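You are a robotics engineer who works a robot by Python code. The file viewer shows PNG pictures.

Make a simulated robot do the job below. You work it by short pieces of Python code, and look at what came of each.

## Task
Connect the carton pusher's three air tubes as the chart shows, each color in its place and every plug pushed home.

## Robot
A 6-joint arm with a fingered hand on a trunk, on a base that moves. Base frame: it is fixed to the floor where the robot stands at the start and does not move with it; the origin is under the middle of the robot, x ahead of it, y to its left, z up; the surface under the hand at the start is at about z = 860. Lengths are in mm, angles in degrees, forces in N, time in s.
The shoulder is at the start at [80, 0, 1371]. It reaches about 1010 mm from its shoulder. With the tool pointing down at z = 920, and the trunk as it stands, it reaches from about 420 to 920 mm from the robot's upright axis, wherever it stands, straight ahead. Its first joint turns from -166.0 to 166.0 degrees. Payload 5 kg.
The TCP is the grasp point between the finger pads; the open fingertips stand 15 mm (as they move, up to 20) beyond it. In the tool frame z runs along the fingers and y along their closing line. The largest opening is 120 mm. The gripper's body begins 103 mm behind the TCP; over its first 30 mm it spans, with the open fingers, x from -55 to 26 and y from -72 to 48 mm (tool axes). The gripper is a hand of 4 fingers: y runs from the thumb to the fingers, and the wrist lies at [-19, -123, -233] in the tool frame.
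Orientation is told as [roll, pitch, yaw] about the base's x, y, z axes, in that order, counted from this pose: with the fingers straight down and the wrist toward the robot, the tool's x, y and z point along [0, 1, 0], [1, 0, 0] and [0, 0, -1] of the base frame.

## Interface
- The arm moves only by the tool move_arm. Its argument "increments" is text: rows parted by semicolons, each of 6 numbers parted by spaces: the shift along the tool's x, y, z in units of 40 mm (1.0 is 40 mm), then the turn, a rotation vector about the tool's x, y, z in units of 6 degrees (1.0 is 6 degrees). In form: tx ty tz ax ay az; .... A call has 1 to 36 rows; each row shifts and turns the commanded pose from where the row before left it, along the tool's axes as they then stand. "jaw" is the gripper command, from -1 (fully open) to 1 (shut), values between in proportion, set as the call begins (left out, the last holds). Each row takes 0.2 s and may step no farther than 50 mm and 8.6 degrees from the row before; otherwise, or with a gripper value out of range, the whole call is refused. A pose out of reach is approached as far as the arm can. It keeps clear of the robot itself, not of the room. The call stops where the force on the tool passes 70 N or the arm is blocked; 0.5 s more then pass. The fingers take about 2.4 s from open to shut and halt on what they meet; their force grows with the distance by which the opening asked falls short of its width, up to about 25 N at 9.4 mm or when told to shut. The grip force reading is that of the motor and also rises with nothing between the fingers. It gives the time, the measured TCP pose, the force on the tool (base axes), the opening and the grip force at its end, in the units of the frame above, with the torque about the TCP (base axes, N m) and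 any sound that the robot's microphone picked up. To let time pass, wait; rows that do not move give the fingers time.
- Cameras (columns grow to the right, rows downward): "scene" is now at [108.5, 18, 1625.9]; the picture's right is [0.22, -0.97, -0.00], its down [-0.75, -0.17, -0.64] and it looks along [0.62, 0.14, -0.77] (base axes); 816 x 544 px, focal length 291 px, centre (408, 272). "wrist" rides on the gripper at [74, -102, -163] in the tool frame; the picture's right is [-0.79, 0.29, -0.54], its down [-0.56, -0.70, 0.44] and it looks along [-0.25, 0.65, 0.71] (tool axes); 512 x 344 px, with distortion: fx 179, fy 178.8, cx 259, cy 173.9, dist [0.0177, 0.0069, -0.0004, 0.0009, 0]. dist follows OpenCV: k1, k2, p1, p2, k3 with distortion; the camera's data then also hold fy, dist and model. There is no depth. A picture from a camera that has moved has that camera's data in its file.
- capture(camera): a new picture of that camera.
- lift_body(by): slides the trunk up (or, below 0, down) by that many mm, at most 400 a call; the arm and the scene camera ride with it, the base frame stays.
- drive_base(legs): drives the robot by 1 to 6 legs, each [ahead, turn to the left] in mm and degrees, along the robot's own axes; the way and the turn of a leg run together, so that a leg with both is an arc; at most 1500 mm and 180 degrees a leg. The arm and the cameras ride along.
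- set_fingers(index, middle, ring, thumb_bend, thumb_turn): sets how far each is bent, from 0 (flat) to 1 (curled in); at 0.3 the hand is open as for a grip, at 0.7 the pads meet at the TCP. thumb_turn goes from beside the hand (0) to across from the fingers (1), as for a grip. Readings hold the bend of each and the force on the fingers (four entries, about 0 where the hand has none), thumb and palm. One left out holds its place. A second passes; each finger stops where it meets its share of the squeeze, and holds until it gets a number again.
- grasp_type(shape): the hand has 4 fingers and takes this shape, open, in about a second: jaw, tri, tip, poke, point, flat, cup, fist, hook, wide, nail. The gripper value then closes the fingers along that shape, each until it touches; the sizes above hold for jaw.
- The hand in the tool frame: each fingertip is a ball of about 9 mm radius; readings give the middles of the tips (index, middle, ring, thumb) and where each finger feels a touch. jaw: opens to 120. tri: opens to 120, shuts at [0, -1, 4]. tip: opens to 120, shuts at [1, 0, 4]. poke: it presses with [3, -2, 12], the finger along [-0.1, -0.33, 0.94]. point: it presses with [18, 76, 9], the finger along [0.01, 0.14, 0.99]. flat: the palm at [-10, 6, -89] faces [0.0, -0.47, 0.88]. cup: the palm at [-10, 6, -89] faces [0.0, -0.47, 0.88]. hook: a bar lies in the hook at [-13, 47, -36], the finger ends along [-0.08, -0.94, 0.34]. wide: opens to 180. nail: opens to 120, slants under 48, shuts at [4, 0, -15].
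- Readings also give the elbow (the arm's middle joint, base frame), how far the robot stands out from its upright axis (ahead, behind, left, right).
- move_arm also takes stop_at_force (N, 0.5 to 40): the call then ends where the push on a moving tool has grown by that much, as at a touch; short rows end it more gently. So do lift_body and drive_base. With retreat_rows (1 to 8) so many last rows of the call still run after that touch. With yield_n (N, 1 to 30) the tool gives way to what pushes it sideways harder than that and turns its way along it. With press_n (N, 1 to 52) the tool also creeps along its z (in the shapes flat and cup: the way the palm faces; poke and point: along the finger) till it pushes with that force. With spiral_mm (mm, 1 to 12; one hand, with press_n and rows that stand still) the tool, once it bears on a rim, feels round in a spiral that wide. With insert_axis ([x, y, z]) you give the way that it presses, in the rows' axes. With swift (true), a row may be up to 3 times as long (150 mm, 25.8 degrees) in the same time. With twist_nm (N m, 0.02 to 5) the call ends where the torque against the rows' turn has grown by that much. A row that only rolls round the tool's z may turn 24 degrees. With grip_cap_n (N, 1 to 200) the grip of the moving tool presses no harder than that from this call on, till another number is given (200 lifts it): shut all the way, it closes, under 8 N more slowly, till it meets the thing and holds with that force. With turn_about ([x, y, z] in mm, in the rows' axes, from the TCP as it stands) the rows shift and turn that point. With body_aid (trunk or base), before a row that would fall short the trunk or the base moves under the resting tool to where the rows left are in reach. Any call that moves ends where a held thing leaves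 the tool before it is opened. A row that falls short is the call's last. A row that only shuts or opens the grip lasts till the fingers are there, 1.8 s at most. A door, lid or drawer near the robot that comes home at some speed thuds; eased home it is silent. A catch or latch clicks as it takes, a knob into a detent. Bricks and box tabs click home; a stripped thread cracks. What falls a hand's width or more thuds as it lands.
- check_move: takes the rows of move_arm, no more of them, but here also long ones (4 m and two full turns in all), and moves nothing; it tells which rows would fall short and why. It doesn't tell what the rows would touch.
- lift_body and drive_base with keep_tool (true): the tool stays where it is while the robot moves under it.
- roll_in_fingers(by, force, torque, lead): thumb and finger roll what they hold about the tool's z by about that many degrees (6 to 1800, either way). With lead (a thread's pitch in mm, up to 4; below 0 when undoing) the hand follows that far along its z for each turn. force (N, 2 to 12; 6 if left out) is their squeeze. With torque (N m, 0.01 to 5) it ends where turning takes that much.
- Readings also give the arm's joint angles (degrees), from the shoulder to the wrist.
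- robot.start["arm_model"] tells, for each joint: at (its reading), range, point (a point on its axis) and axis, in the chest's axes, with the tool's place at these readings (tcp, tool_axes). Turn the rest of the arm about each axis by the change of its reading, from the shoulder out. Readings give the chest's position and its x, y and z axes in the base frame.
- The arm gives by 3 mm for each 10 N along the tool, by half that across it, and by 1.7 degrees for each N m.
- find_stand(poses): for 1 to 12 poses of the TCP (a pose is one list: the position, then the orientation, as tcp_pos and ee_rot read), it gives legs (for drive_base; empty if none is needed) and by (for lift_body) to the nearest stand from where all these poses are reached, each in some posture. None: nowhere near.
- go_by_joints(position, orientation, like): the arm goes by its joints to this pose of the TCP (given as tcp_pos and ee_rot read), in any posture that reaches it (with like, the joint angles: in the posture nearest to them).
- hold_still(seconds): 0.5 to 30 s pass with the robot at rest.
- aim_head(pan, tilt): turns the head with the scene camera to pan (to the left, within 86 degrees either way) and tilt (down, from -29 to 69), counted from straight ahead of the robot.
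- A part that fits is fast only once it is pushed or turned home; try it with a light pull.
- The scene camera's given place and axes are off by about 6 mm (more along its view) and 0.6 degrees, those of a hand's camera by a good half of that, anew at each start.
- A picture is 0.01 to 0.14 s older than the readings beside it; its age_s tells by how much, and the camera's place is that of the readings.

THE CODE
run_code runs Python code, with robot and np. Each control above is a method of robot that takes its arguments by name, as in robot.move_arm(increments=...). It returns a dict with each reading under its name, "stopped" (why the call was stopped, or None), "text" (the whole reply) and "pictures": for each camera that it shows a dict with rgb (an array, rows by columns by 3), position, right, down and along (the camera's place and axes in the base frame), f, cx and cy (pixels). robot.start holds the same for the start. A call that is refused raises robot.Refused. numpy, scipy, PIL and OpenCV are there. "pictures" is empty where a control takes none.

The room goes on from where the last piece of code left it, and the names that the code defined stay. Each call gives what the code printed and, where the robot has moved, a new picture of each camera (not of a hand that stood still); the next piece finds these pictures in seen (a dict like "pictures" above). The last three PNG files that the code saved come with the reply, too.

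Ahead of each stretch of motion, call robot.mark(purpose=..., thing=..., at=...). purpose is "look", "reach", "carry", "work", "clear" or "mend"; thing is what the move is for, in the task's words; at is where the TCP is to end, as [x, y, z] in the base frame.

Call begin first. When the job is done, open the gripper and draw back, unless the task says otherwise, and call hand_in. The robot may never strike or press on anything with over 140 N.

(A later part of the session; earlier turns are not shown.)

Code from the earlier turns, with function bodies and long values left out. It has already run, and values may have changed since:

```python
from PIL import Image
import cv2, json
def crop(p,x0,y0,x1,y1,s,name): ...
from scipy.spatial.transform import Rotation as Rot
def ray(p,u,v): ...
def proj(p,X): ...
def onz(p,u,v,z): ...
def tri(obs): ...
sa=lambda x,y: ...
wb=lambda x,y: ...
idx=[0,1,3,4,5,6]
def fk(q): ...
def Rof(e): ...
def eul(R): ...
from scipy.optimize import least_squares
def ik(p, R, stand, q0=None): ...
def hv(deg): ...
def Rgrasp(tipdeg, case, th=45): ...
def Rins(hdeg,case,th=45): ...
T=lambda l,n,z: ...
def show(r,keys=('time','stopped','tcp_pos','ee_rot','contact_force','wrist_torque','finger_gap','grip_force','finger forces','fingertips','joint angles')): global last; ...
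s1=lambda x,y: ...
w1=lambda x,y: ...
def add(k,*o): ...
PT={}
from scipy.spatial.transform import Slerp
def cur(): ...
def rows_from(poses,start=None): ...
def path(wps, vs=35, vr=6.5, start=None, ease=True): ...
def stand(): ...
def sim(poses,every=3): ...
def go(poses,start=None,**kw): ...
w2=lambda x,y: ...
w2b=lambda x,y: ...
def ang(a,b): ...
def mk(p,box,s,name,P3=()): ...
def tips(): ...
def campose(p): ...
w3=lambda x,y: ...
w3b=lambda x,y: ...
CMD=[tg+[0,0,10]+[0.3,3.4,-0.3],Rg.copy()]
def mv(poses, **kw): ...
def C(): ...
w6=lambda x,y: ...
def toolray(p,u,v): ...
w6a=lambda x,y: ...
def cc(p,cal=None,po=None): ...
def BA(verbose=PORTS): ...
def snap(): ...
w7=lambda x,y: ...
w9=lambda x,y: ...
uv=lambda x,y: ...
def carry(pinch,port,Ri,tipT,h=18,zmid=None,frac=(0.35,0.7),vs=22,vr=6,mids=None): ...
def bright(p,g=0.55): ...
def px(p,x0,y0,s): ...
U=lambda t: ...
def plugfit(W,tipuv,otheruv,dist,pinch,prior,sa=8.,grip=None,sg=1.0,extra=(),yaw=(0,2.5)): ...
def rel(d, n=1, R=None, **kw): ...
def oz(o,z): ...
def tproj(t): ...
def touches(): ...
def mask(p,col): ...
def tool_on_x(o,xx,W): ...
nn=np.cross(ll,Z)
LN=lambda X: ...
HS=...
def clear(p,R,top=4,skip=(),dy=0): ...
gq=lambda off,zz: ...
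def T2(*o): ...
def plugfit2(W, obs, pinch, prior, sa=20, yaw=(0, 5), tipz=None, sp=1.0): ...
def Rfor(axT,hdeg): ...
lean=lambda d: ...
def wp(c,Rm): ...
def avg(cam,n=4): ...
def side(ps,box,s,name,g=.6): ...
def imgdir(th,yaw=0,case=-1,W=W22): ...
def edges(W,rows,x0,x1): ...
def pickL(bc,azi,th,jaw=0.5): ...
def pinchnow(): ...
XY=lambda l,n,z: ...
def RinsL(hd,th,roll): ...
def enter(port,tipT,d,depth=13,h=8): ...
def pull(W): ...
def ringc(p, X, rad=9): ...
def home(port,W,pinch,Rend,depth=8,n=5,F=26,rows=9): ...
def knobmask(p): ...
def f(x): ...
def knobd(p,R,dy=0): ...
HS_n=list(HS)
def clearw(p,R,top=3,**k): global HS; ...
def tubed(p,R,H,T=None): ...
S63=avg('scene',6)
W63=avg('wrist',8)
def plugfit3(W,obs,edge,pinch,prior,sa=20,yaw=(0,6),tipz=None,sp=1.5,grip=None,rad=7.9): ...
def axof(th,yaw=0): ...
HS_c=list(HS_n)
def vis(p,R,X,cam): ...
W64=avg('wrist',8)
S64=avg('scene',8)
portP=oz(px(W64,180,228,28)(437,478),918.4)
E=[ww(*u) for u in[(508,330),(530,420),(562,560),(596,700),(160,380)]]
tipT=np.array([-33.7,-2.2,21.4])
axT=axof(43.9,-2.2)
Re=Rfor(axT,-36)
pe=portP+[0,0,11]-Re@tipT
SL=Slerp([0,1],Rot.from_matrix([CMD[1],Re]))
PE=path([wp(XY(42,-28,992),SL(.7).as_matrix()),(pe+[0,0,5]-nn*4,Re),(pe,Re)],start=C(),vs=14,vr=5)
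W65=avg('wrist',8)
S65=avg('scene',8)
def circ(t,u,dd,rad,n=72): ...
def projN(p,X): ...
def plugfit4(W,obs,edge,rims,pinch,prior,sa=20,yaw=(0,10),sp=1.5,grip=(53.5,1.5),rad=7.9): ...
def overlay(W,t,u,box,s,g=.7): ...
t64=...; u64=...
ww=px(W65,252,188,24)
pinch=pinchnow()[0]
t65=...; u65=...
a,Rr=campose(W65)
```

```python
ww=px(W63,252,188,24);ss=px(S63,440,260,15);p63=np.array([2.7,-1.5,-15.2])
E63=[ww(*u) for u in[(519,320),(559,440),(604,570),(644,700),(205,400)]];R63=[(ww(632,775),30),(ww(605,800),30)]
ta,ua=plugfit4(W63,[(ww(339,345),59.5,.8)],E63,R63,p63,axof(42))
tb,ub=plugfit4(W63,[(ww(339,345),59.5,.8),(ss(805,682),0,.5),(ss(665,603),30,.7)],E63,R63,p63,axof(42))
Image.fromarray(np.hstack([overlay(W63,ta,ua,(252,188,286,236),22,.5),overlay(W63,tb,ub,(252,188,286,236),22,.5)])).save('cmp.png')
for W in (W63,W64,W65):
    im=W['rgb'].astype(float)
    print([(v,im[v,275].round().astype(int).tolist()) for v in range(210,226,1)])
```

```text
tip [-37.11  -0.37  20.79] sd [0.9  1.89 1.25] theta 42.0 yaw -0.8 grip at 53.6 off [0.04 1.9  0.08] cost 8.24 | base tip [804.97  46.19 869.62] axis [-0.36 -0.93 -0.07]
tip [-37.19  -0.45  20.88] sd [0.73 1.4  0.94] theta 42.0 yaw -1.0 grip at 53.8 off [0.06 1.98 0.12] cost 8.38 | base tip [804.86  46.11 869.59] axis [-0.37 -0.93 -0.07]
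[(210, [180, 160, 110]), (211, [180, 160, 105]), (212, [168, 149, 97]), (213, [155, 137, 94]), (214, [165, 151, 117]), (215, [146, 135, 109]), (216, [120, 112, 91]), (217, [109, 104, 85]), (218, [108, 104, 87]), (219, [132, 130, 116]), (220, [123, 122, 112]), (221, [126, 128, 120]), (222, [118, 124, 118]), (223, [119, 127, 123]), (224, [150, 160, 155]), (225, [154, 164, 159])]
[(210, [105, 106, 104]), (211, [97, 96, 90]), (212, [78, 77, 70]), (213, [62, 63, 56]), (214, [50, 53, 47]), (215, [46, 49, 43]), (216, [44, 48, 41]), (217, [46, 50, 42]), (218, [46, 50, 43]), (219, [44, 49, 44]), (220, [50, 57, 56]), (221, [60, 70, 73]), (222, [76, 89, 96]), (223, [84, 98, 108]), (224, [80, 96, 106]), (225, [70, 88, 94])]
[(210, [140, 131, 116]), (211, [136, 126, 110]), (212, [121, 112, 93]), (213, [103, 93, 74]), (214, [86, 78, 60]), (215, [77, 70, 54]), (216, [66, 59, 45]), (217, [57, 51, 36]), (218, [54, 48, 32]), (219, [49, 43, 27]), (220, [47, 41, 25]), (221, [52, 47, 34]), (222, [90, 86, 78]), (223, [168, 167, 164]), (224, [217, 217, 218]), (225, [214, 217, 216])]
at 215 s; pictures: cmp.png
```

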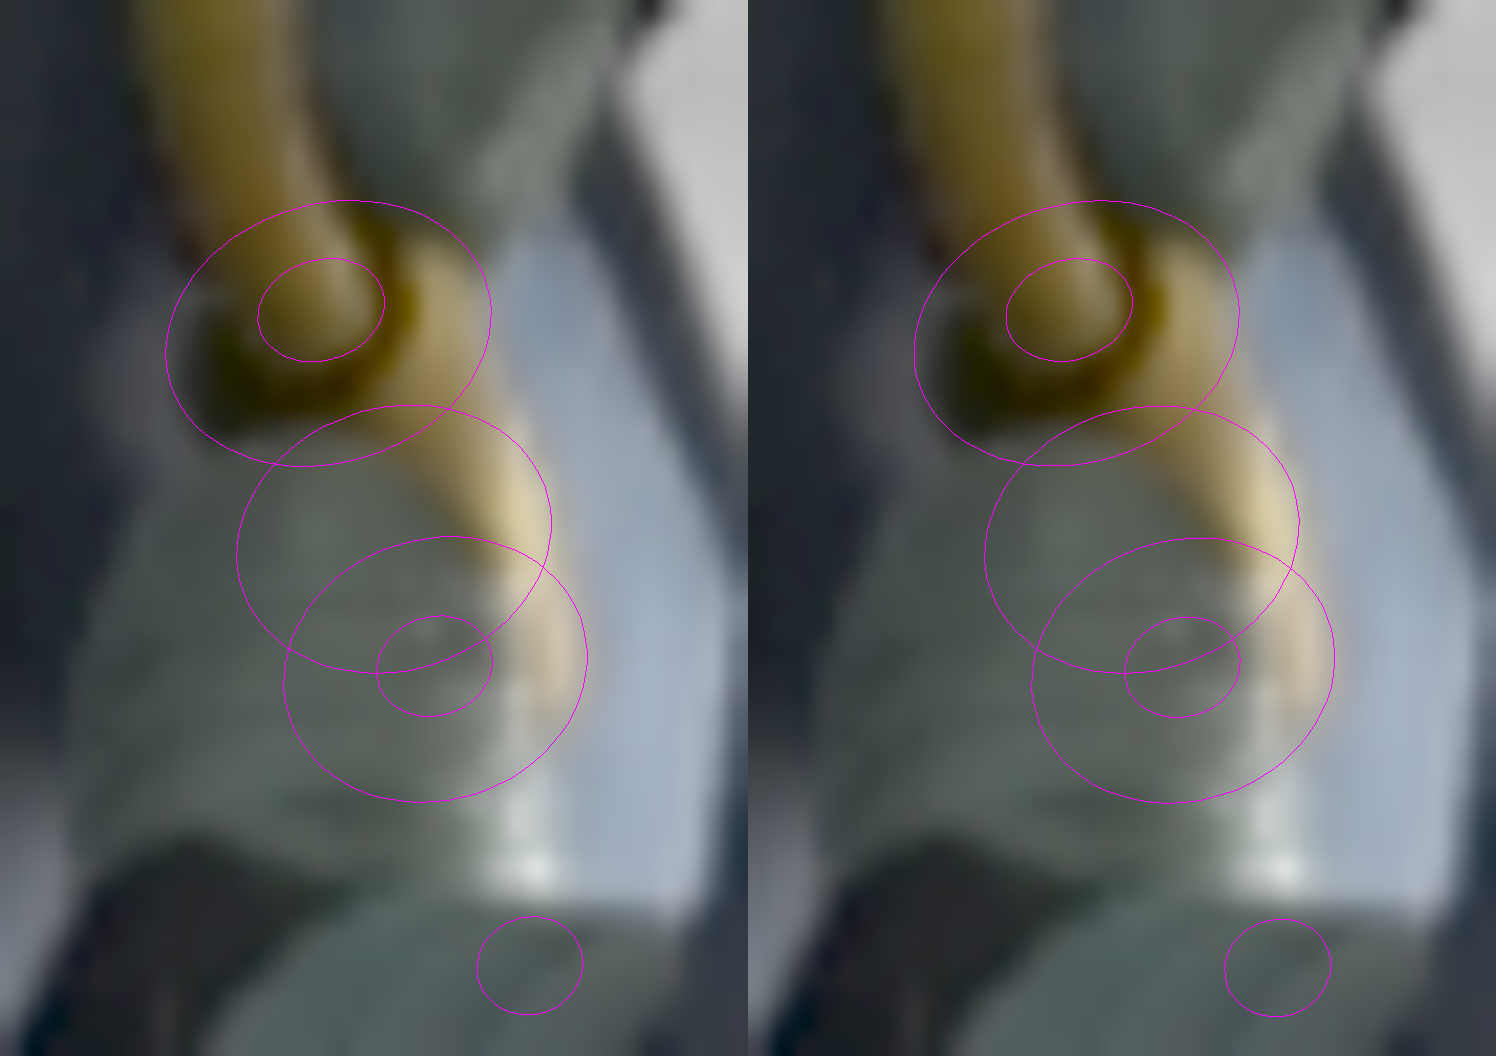

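```python
tipT=np.array([-34.7,-11.2,18.3]);axT=axof(40.3,-12.3)
Re=Rfor(axT,-35);pe=portP+[0,0,8]-Re@tipT
a,Rr=campose(W65);off=CMD[0]-a;print(off)
PF=path([(pe+off,Re)],start=C(),vs=6,vr=4)
sim(PF,1);print(clear(pe,Re,3,dy=-12),clear(pe+[0,0,-21],Re,3,dy=-12),LN(pe+Re@[74,-102,-163]))
robot.mark(purpose='carry',thing='yellow tube, free plug to P',at=list(pe))
r=mv(PF);print(touches(),pinchnow())
W66=avg('wrist',8);S66=avg('scene',8)
a,Rr=campose(W66);print(a+Rr@tipT-portP)
Image.fromarray(np.hstack([overlay(W65,t65,u65,(252,188,286,236),22),overlay(W66,t65,u65,(252,188,286,236),22)])).save('cmp.png')
side([(W65,.8),(W66,.8)],(252,188,286,228),24,'cmp2.png')
mk(S66,(422,228,446,250),44,'s66b.png',[a+Rr@t65,a+Rr@(t65-10*u65),portP])
```

```text
[ 2.2 -1.   0.3]
0 [982.4 244.  968.3] [ -25.9   52.4   46.6  -60.3 -107.9  147.9] 0.0 elb [ 591.2  307.4 1092.6] wr [ 900.2  453.2 1107.1]
1 [983.  243.5 967.9] [ -26.2   51.1   47.7  -62.5 -106.7  145.8] 0.0 elb [ 585.8  307.2 1085. ] wr [ 894.   455.  1098.7]
2 [983.5 243.  967.4] [ -26.6   49.8   48.8  -64.7 -105.5  143.7] 0.0 elb [ 580.3  306.7 1077.4] wr [ 887.7  456.3 1090.3]
3 [984.1 242.5 967. ] [ -26.8   48.5   50.1  -66.9 -104.1  141.6] 0.0 elb [ 574.6  305.8 1069.6] wr [ 881.2  456.9 1081.9]
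4 [984.4 242.2 966.6] [ -27.    47.5   51.   -68.3 -103.1  140.2] 0.0 elb [ 570.5  305.  1064.2] wr [ 876.6  457.1 1076. ]
5 [984.6 242.  966.5] [ -27.1   47.1   51.3  -68.9 -102.6  139.6] 0.0 elb [ 568.7  304.5 1061.8] wr [ 874.7  457.  1073.5]
[(9.6, 'mid prox', 'tubeA'), (11.1, 'mid mid', 'tubeA'), (11.6, 'idx mid', 'tubeA')] [(9.6, 'mid prox', 'tubeA'), (9.8, 'mid prox', 'plugA'), (10.5, 'idx mid', 'tubeA')] [ 188.8  -46.1 1103. ]
{'time': 216.1, 'stopped': None, 'tcp_pos': [982.9, 240.2, 965.6], 'ee_rot': [49.9, -12.1, -114.9], 'contact_force': [-0.5, -0.3, 0.3], 'wrist_torque': [0.01, 0.0, 0.0], 'finger_gap': 7.1, 'grip_force': 25.2, 'finger forces': [22.8, 0.0, 0.0, 0.0, 24.0, 0.0], 'fingertips': [[5.0, 10.6, -15.4], [-10.4, -3.2, -68.9], [-33.1, -5.3, -77.3], [5.0, -15.3, -15.5]], 'joint angles': [-27.2, 46.4, 0.0, 52.7, -69.2, -102.7, 139.1]}
   err [-1.7 -1.8 -0.9] [-0.1 -0.2  0. ]
[[4.1, 5.0, -14.3], None, None, [4.2, -9.3, -13.9]] (array([  5. ,  -2.4, -14.8]), np.float64(-3.314585820643489))
[ 0.1 -1.6  8.4]
at 216 s; pictures: scene, wrist, cmp.png, cmp2.png, s66b.png
```

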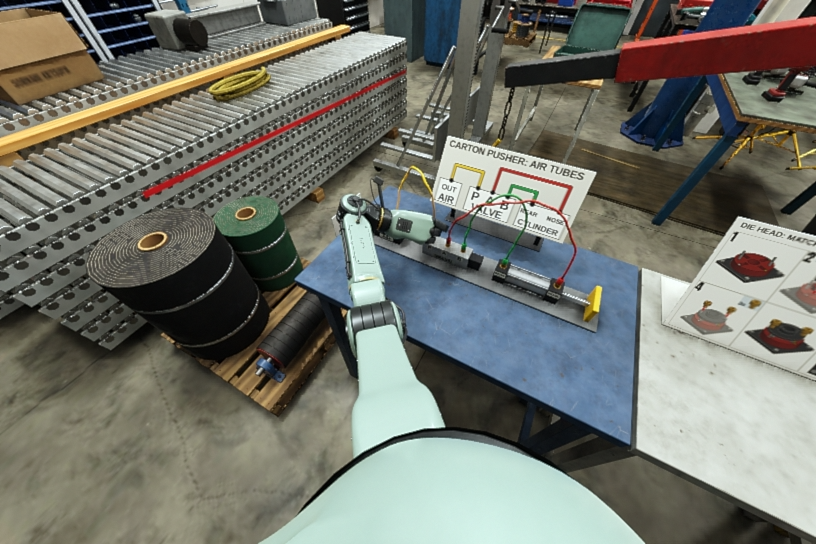

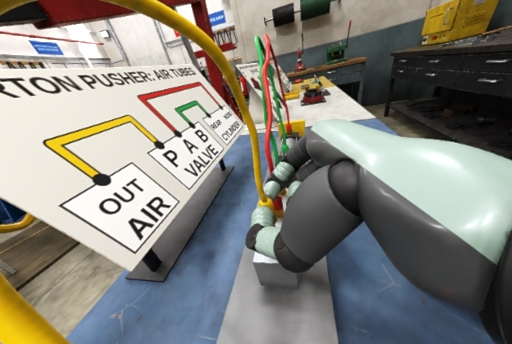

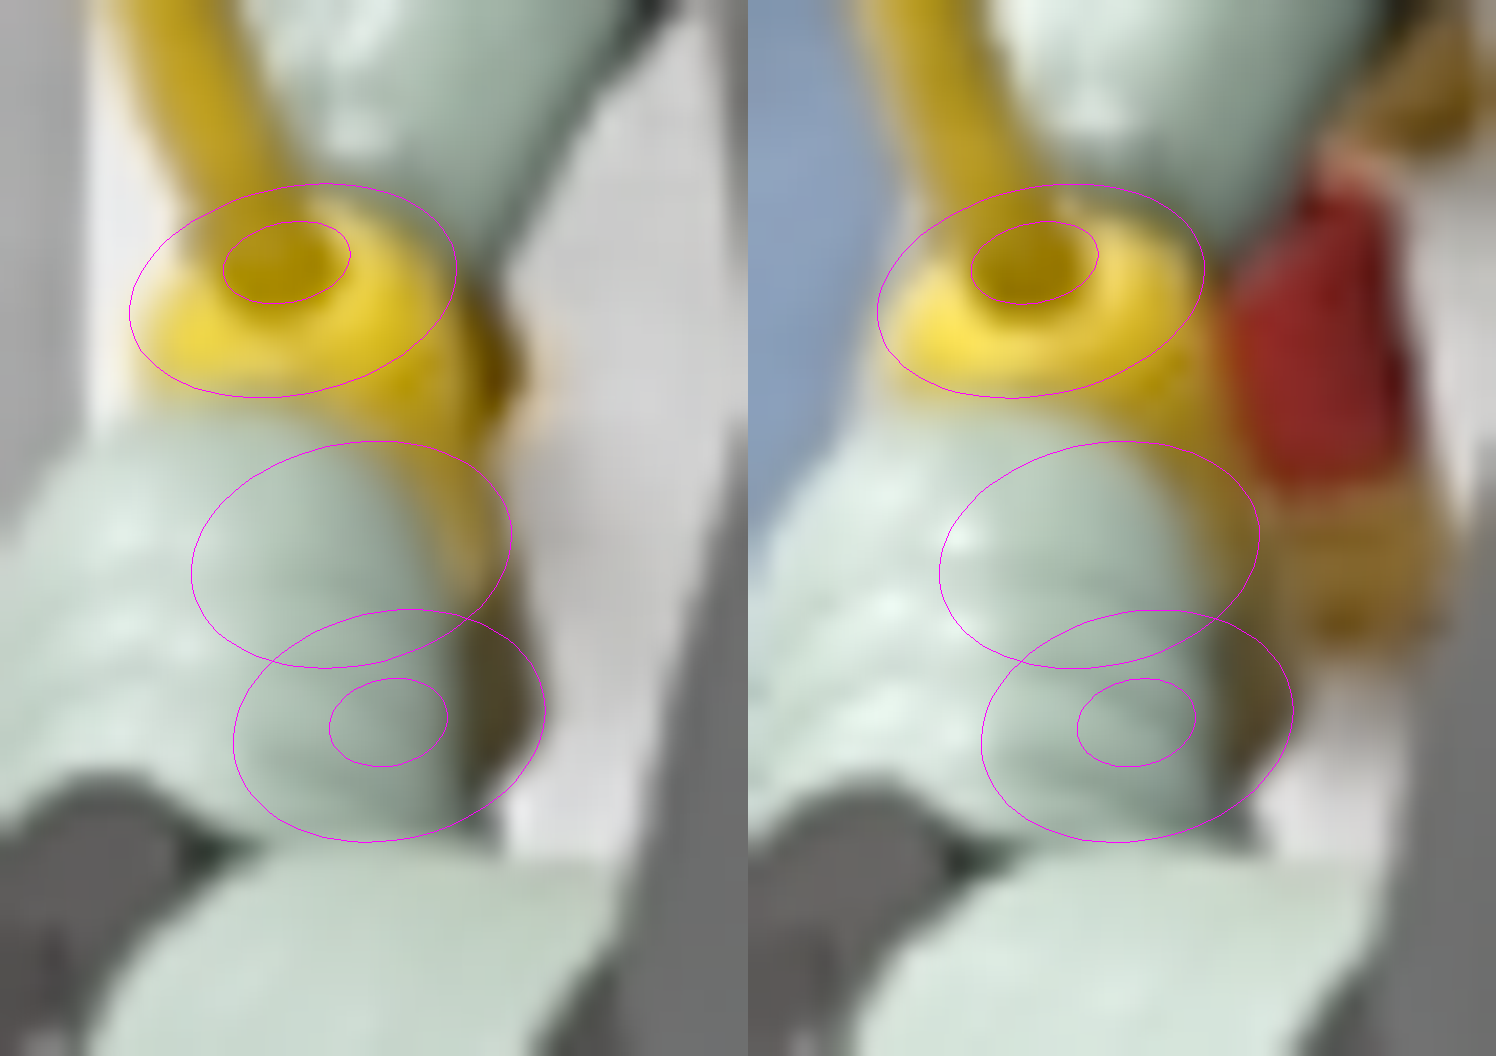

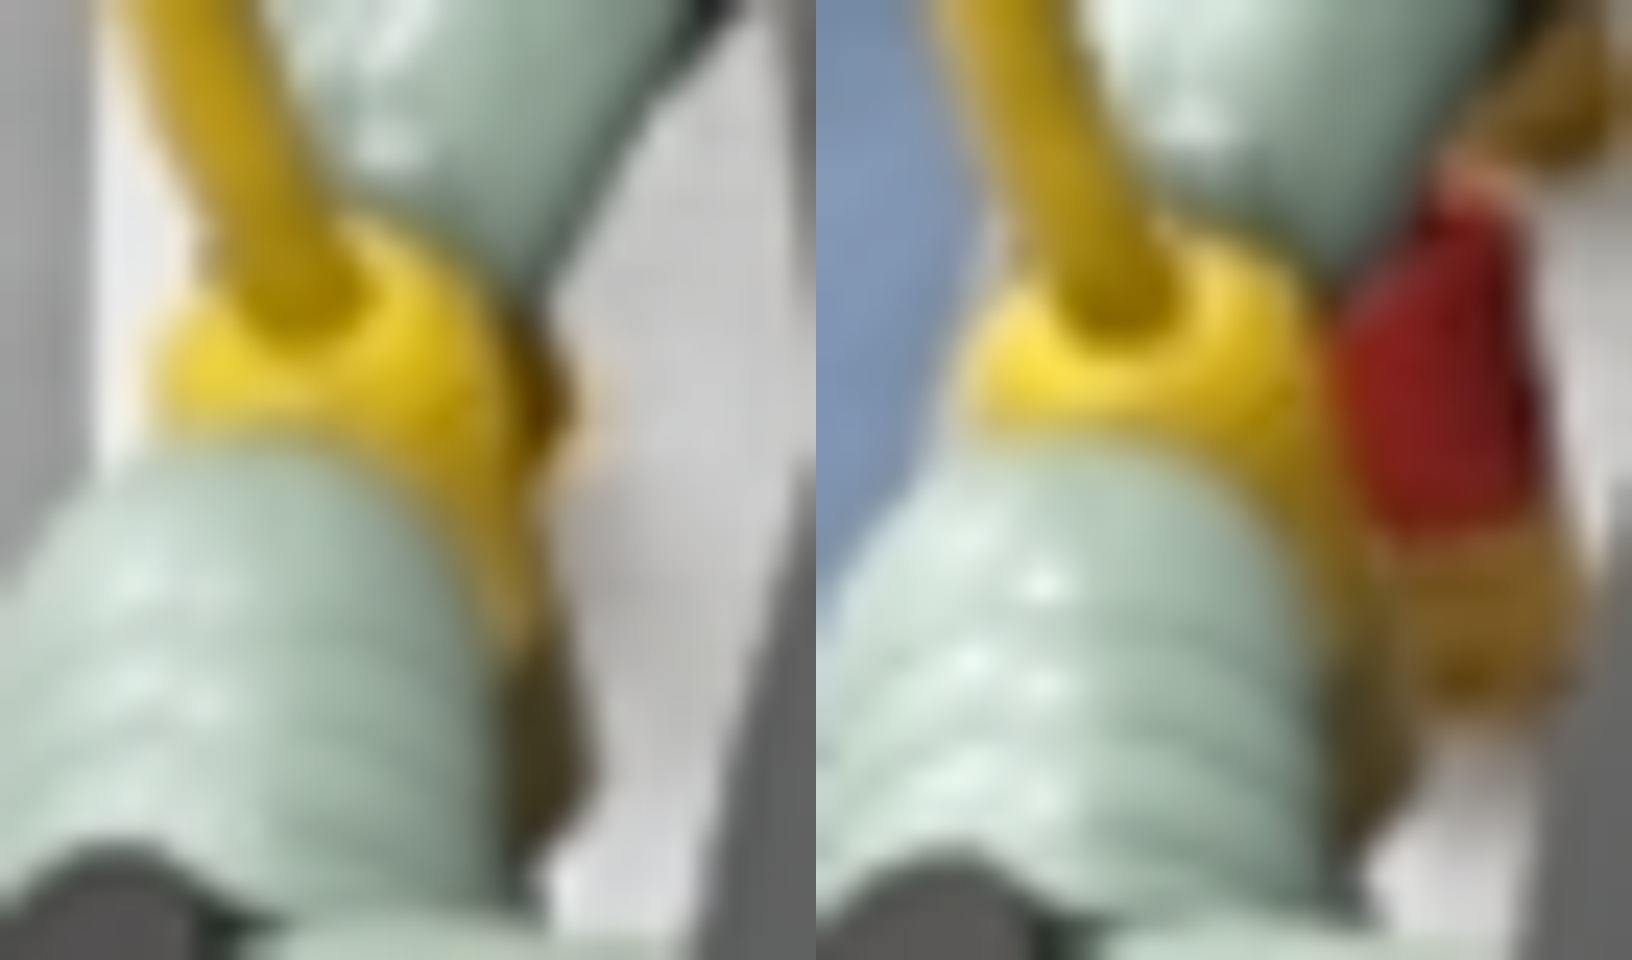

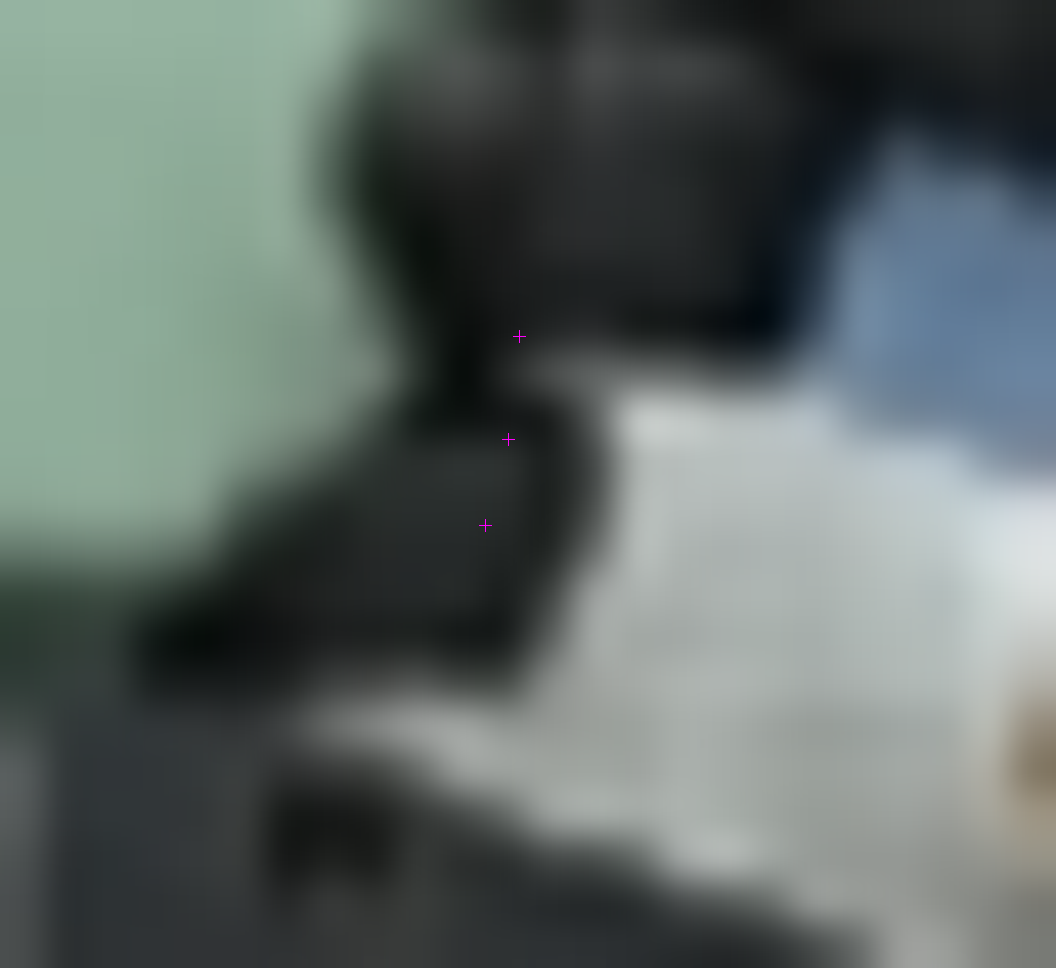

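```python
tipT=np.array([-34.8,-10.6,18.4])
a,Rr=campose(W66);e=a+Rr@tipT-portP;print(e)
robot.mark(purpose='work',thing='yellow plug into P',at=list(a-e+[0,0,-29]))
W67=enter(portP,tipT,[-e[0],-e[1],0],depth=12,h=e[2])
print(touches(),pinchnow())
W67=avg('wrist',6);S67=avg('scene',6)
Image.fromarray(np.hstack([overlay(W66,t65,u65,(252,188,286,236),22),overlay(W67,t65,u65,(252,188,286,236),22)])).save('cmp.png')
a,Rr=campose(W67);print('pinch-port',a+Rr@pinchnow()[0]-portP)
```

```text
[-0.2 -2.2  8.4]
{'time': 218.1, 'stopped': "stopped in row 8: the force on the tool changed by as much as was asked; the commanded pose now lies on the row's line, as far along as the tool got", 'tcp_pos': [982.2, 244.5, 960.2], 'ee_rot': [49.9, -12.0, -114.9], 'contact_force': [0.8, 0.3, 0.0], 'wrist_torque': [0.03, -0.04, -0.01], 'finger_gap': 7.4, 'grip_force': 24.8, 'finger forces': [23.3, 0.0, 0.0, 0.0, 26.4, 0.0], 'fingertips': [[5.0, 10.6, -15.4], [-10.4, -3.2, -68.9], [-33.1, -5.3, -77.3], [4.6, -16.2, -16.0]], 'joint angles': [-27.4, 46.8, 0.0, 50.6, -68.8, -102.3, 140.9]}
   err [-2.6  0.3 12.7] [ 0.  -0.2  0. ]
tip-port [-0.1  1.   0.4]
{'time': 221.5, 'stopped': 'stopped in row 4: it sank and bears again, or is held from two sides; the commanded pose is now the measured one', 'tcp_pos': [985.6, 244.5, 949.3], 'ee_rot': [49.8, -10.0, -115.0], 'contact_force': [1.8, -0.3, 2.6], 'wrist_torque': [0.15, -0.02, 0.03], 'finger_gap': 7.6, 'grip_force': 24.7, 'finger forces': [24.7, 0.1, 0.0, 0.1, 26.7, 0.0], 'fingertips': [[4.8, 12.0, -15.1], [-10.4, -3.2, -68.9], [-33.1, -5.3, -77.3], [4.2, -15.6, -17.3]], 'joint angles': [-27.2, 46.9, 0.0, 49.6, -67.0, -101.7, 143.1]}
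   >> stopped in row 4: it sank and bears again, or is held from two sides; the commanded pose is now the measured one
   err [  3.4   0.  -10.9] [ 1.9 -0.8 -0.1]
['the tool went since the first touch: [1.0, 0.9, -9.3]']
tip-port [ 4.1  3.2 -8.3]
[[4.1, 5.6, -14.3], None, None, [1.8, -9.0, -13.4]] (array([  4.5,  -1.8, -15.6]), np.float64(-1.8676788394341732))
pinch-port [ 3.7  3.8 44.4]
at 221 s; pictures: scene, wrist, cmp.png
```

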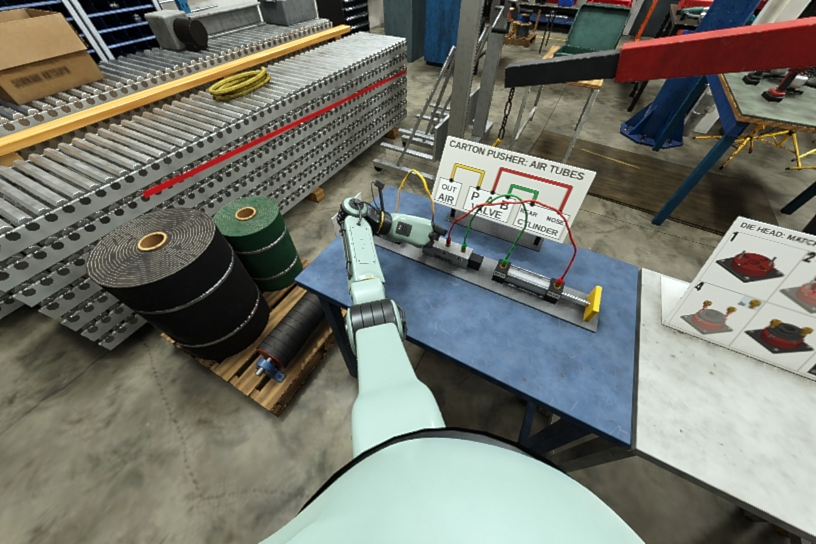

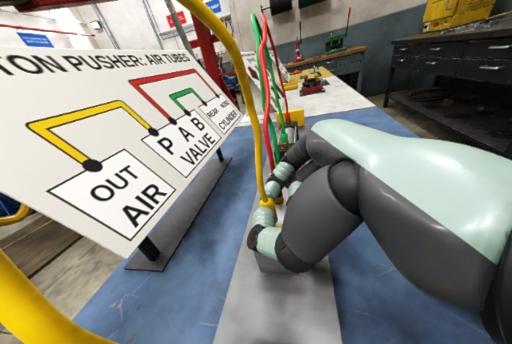

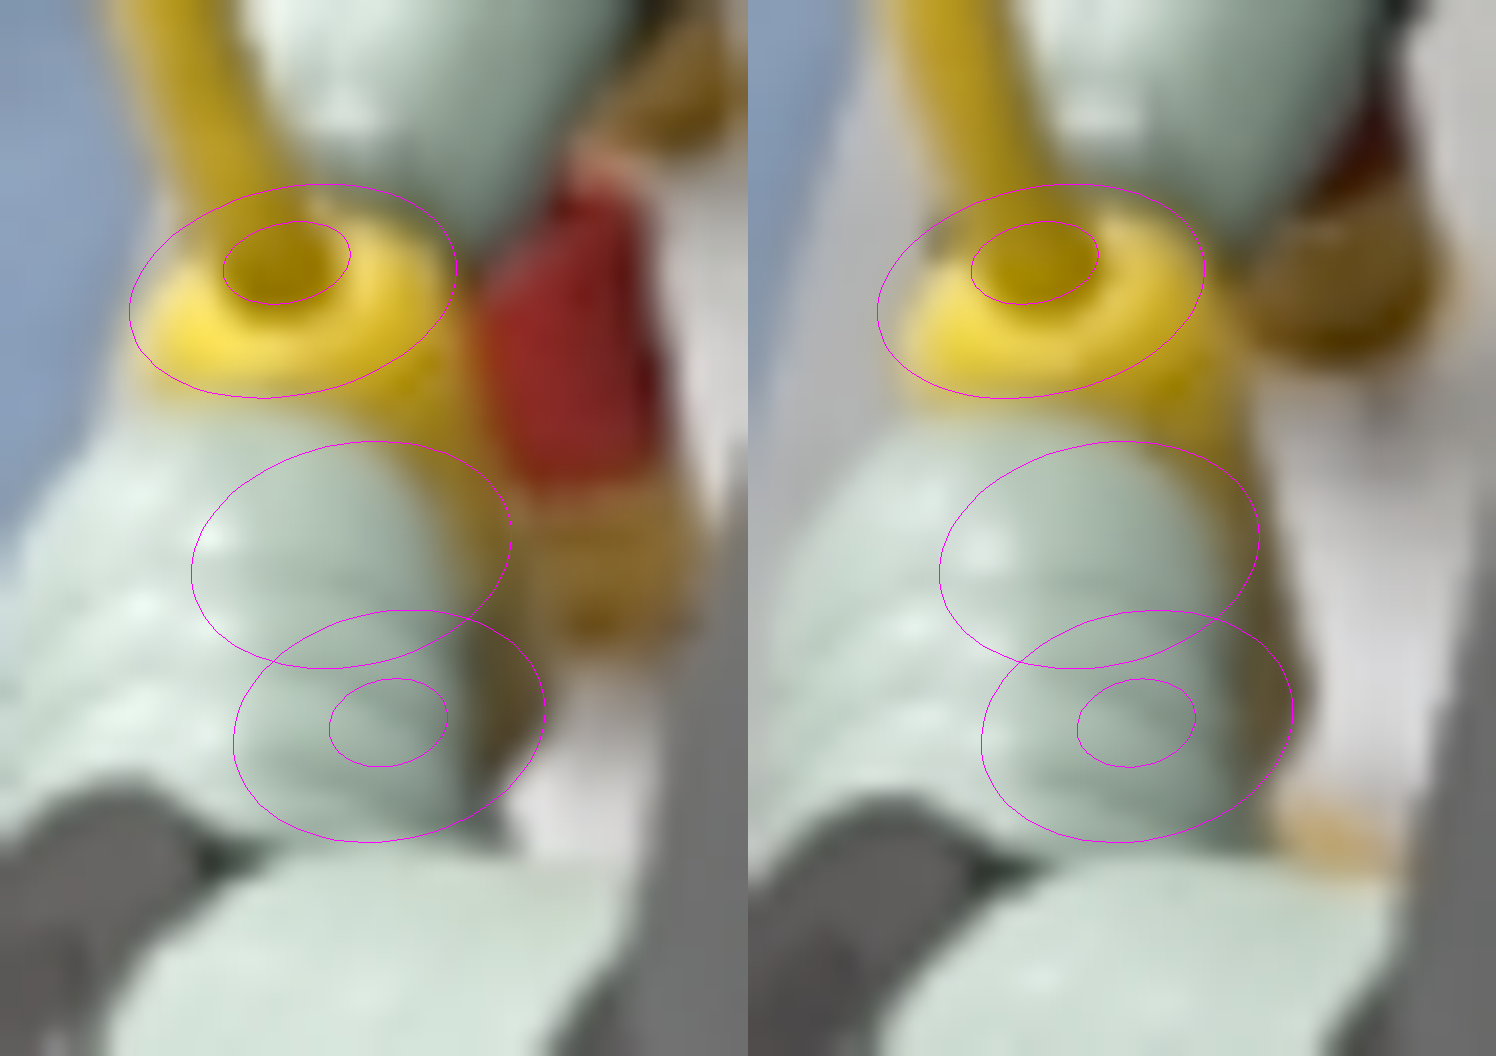

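```python
pinch=pinchnow()[0];a,Rr=campose(W67)
ww=px(W67,252,188,22)
t67,u67=plugfit4(W67,[(ww(1045-748,272),59.5,.8)],[ww(u-748,v) for u,v in[(1245,400),(1275,520),(1300,620),(1315,690),(895,340)]],[(ww(1300-748,755),30),(ww(1278-748,785),30)],pinch,axof(41))
print('tip-port',a+Rr@t67-portP,'at rim',a+Rr@(t67-9*u67)-portP)
def clearc(p,R,top=4,**k):
    global HS
    HS=HS_c
    try: return clear(p,R,top,**k)
    finally: HS=HS_n
for th,yw,hd in((40.3,-10,-35),(44,-8,-36),(47,-6,-36),(47,-3,-36)):
    Ri=Rfor(axof(th,yw),hd);pi=portP+[1.4,2.1,18]-Ri@pinch
    print(th,yw,np.degrees(Rot.from_matrix(Ri@Rr.T).as_rotvec()),ik(pi,Ri,stand(),np.array(last['joint angles']))[0][idx],clearc(pi,Ri,5),clear(pi,Ri,2,dy=-4))
```

```text
tip [-35.7   -9.27  17.89] sd [0.87 2.04 1.41] theta 40.3 yaw -9.5 grip at 52.8 off [-0.48  1.23 -0.25] cost 1.69 | base tip [978.55 251.63 909.93] axis [-0.   -0.01 -1.  ]
tip-port [ 2.6  2.4 -8.5] at rim [2.6 2.5 0.5]
40.3 -10 [ 0.2  0.1 -1.7] [ -27.1   48.5   42.3  -65.8 -100.7  149.1] [(0.9, 'th tip', 'valve'), (4.9, 'idx mid', 'plugA'), (5.6, 'th prox', 'valve'), (6.9, 'mid prox', 'valve'), (8.4, 'mid mid', 'valve')] [(1.0, 'th tip', 'valve'), (1.6, 'idx mid', 'plugA')]
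44 -8 [ 3.5  2.4 -3.9] [ -26.5   50.9   40.2  -61.7 -102.6  149.1] [(2.0, 'th tip', 'valve'), (5.0, 'idx mid', 'plugA'), (6.6, 'th prox', 'valve'), (7.1, 'mid prox', 'valve'), (8.6, 'mid mid', 'valve')] [(1.8, 'idx mid', 'plugA'), (1.9, 'th tip', 'valve')]
47 -6 [ 6.7  4.2 -5.5] [ -25.8   52.5   39.4  -58.3 -103.9  148.8] [(2.9, 'th tip', 'valve'), (4.8, 'idx mid', 'plugA'), (7.2, 'mid prox', 'valve'), (7.7, 'th prox', 'valve'), (8.7, 'mid mid', 'valve')] [(1.8, 'idx mid', 'plugA'), (2.7, 'th tip', 'valve')]
47 -3 [ 9.4  2.6 -8.5] [ -25.4   54.1   37.2  -55.6 -104.6  153. ] [(3.7, 'th tip', 'valve'), (5.8, 'mid prox', 'valve'), (6.0, 'idx mid', 'plugA'), (7.3, 'mid mid', 'valve'), (8.5, 'idx tip', 'valve')] [(3.2, 'idx mid', 'plugA'), (3.7, 'th tip', 'valve')]
at 221 s; pictures: none, as the robot has not moved
```

```python
Re=Rfor(axof(43,-8),-35)
pt=portP+[2.4,2.6,0]
r,W68=home(pt,W67,pinch,Re)
print(last['text'][:200])
Image.fromarray(np.hstack([overlay(W67,t67,u67,(252,188,286,236),22),overlay(W68,t67,u67,(252,188,286,236),22)])).save('cmp.png')
```

```text
{'time': 222.9, 'stopped': None, 'tcp_pos': [984.2, 243.5, 942.9], 'ee_rot': [47.2, -8.0, -117.8], 'contact_force': [1.8, -2.4, 7.0], 'wrist_torque': [0.12, -0.06, 0.04], 'finger_gap': 8.0, 'grip_force': 25.1, 'finger forces': [26.2, 0.0, 0.0, 0.1, 28.7, 0.0], 'fingertips': [[4.8, 12.0, -15.1], [-10.4, -3.2, -68.9], [-33.1, -5.3, -77.3], [4.2, -15.6, -17.3]], 'joint angles': [-26.6, 49.6, 0.0, 45.6, -63.5, -103.7, 145.7]}
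   err [-0.1 -1.4  1.7] [-0.1 -0.2 -0.1]
give [-1.  -1.3  0. ]
{'time': 225.2, 'stopped': None, 'tcp_pos': [982.8, 243.2, 925.4], 'ee_rot': [47.5, -7.9, -117.9], 'contact_force': [1.8, -3.6, 23.6], 'wrist_torque': [0.19, 0.08, 0.07], 'finger_gap': 9.8, 'grip_force': 24.8, 'finger forces': [30.4, 0.0, 0.0, 0.1, 27.8, 0.0], 'fingertips': [[4.8, 12.0, -15.1], [-10.4, -3.2, -68.9], [-33.1, -5.3, -77.3], [6.9, -14.2, -17.4]], 'joint angles': [-26.6, 49.9, 0.0, 41.6, -62.8, -101.8, 149.2]}
   >> heard: snap
   err [ -0.5  -0.4 -15.8] [-0.2 -0.5 -0.2]
pinch-port [-1.5 -1.3 19.8] [[3.0, 6.0, -13.1], None, None, [5.2, -8.2, -13.9]] cam [ 978.2  385.3 1074.5]
time: 225.2
tcp_pos: [982.8, 243.2, 925.4]
ee_rot: [47.5, -7.9, -117.9]
contact_force: [1.8, -3.6, 23.6]
mean force: [1.7, -2.37, 17.65]
wrist_torque: [0.19, 0.08, 0.07]
finger_gap: 9.8
grip_force: 24
at 225 s; pictures: scene, wrist, cmp.png
```

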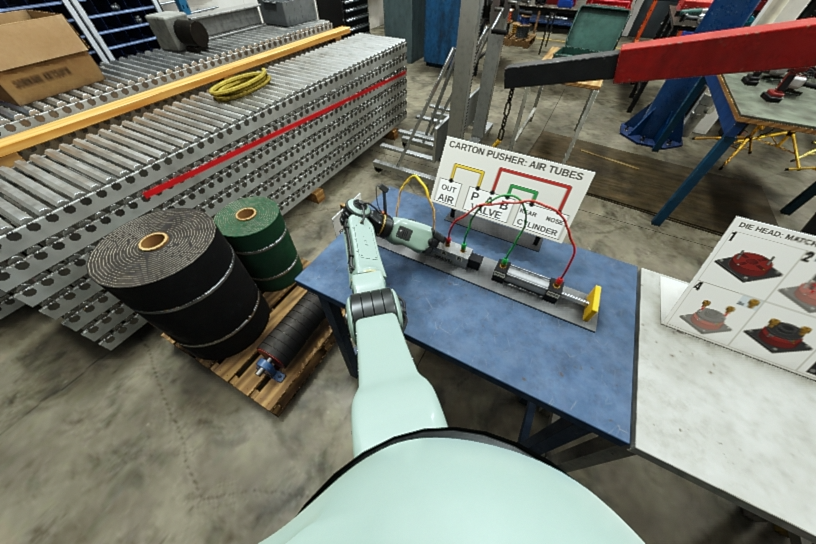

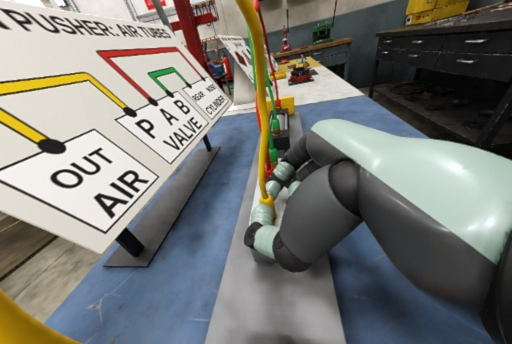

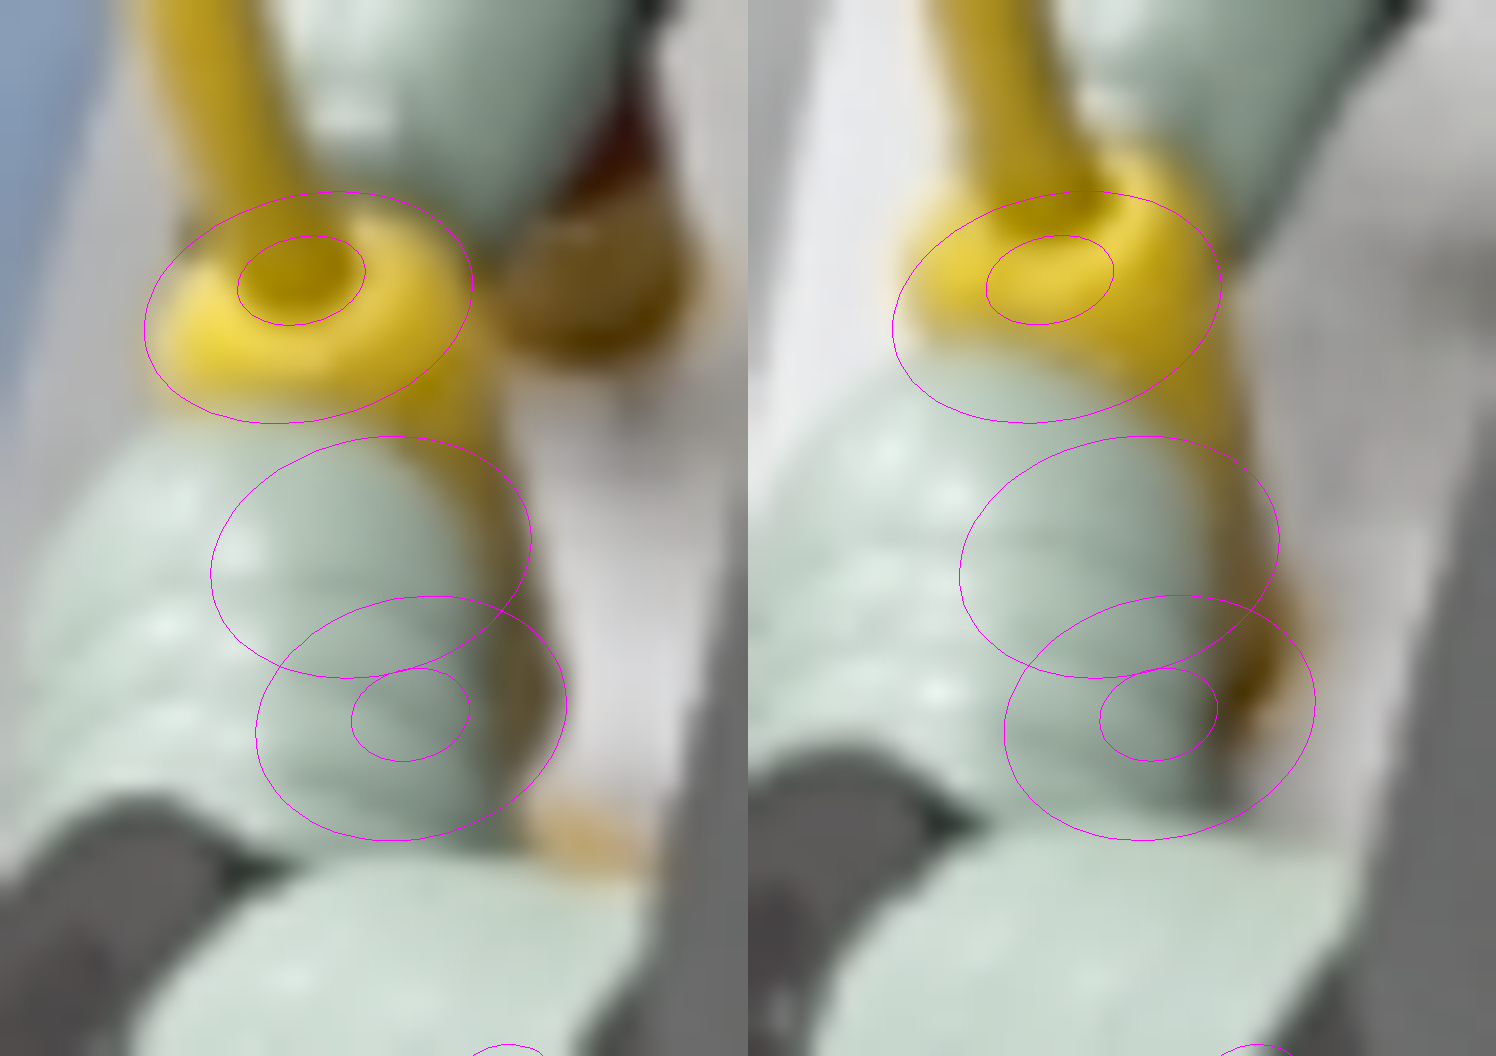

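```python
r,W69=pull(W68)
print(touches(),pinchnow())
a,Rr=campose(W69);print(a+Rr@pinchnow()[0]-portP)
side([(W68,.8),(W69,.8)],(252,188,286,228),24,'cmp2.png')
S69=avg('scene',4);mk(S69,(330,160,500,290),7,'s69.png')
```

```text
{'time': 226.3, 'stopped': None, 'tcp_pos': [982.2, 242.9, 927.7], 'ee_rot': [47.0, -8.0, -117.9], 'contact_force': [2.3, -0.6, 3.4], 'wrist_torque': [0.08, -0.06, -0.04], 'finger_gap': 7.5, 'grip_force': 25.5, 'finger forces': [23.0, 0.0, 0.0, 0.0, 27.2, 0.1], 'fingertips': [[4.8, 12.0, -15.1], [-10.4, -3.2, -68.9], [-33.1, -5.3, -77.3], [6.1, -15.1, -16.3]], 'joint angles': [-26.6, 49.2, 0.0, 43.7, -63.0, -102.7, 147.8]}
{'time': 227.1, 'stopped': None, 'tcp_pos': [981.6, 242.8, 929.3], 'ee_rot': [47.1, -8.2, -117.9], 'contact_force': [-0.2, -0.3, -6.8], 'wrist_torque': [0.03, -0.11, -0.01], 'finger_gap': 6.3, 'grip_force': 24.9, 'finger forces': [21.0, 0.0, 0.0, 0.1, 25.3, 0.0], 'fingertips': [[5.0, 11.9, -13.8], [-10.4, -3.2, -68.9], [-33.1, -5.3, -77.3], [4.0, -14.7, -17.0]], 'joint angles': [-26.6, 49.2, 0.0, 44.1, -63.1, -102.9, 147.3]}
moved [1.4 0.7 3. ]
[[4.6, 5.9, -15.4], None, None, [2.9, -8.3, -12.4]] (array([  4.5,  -1.4, -14.8]), np.float64(-1.0768615206026118))
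[ 2.7  1.2 22.4]
at 227 s; pictures: scene, wrist, cmp2.png, s69.png
```

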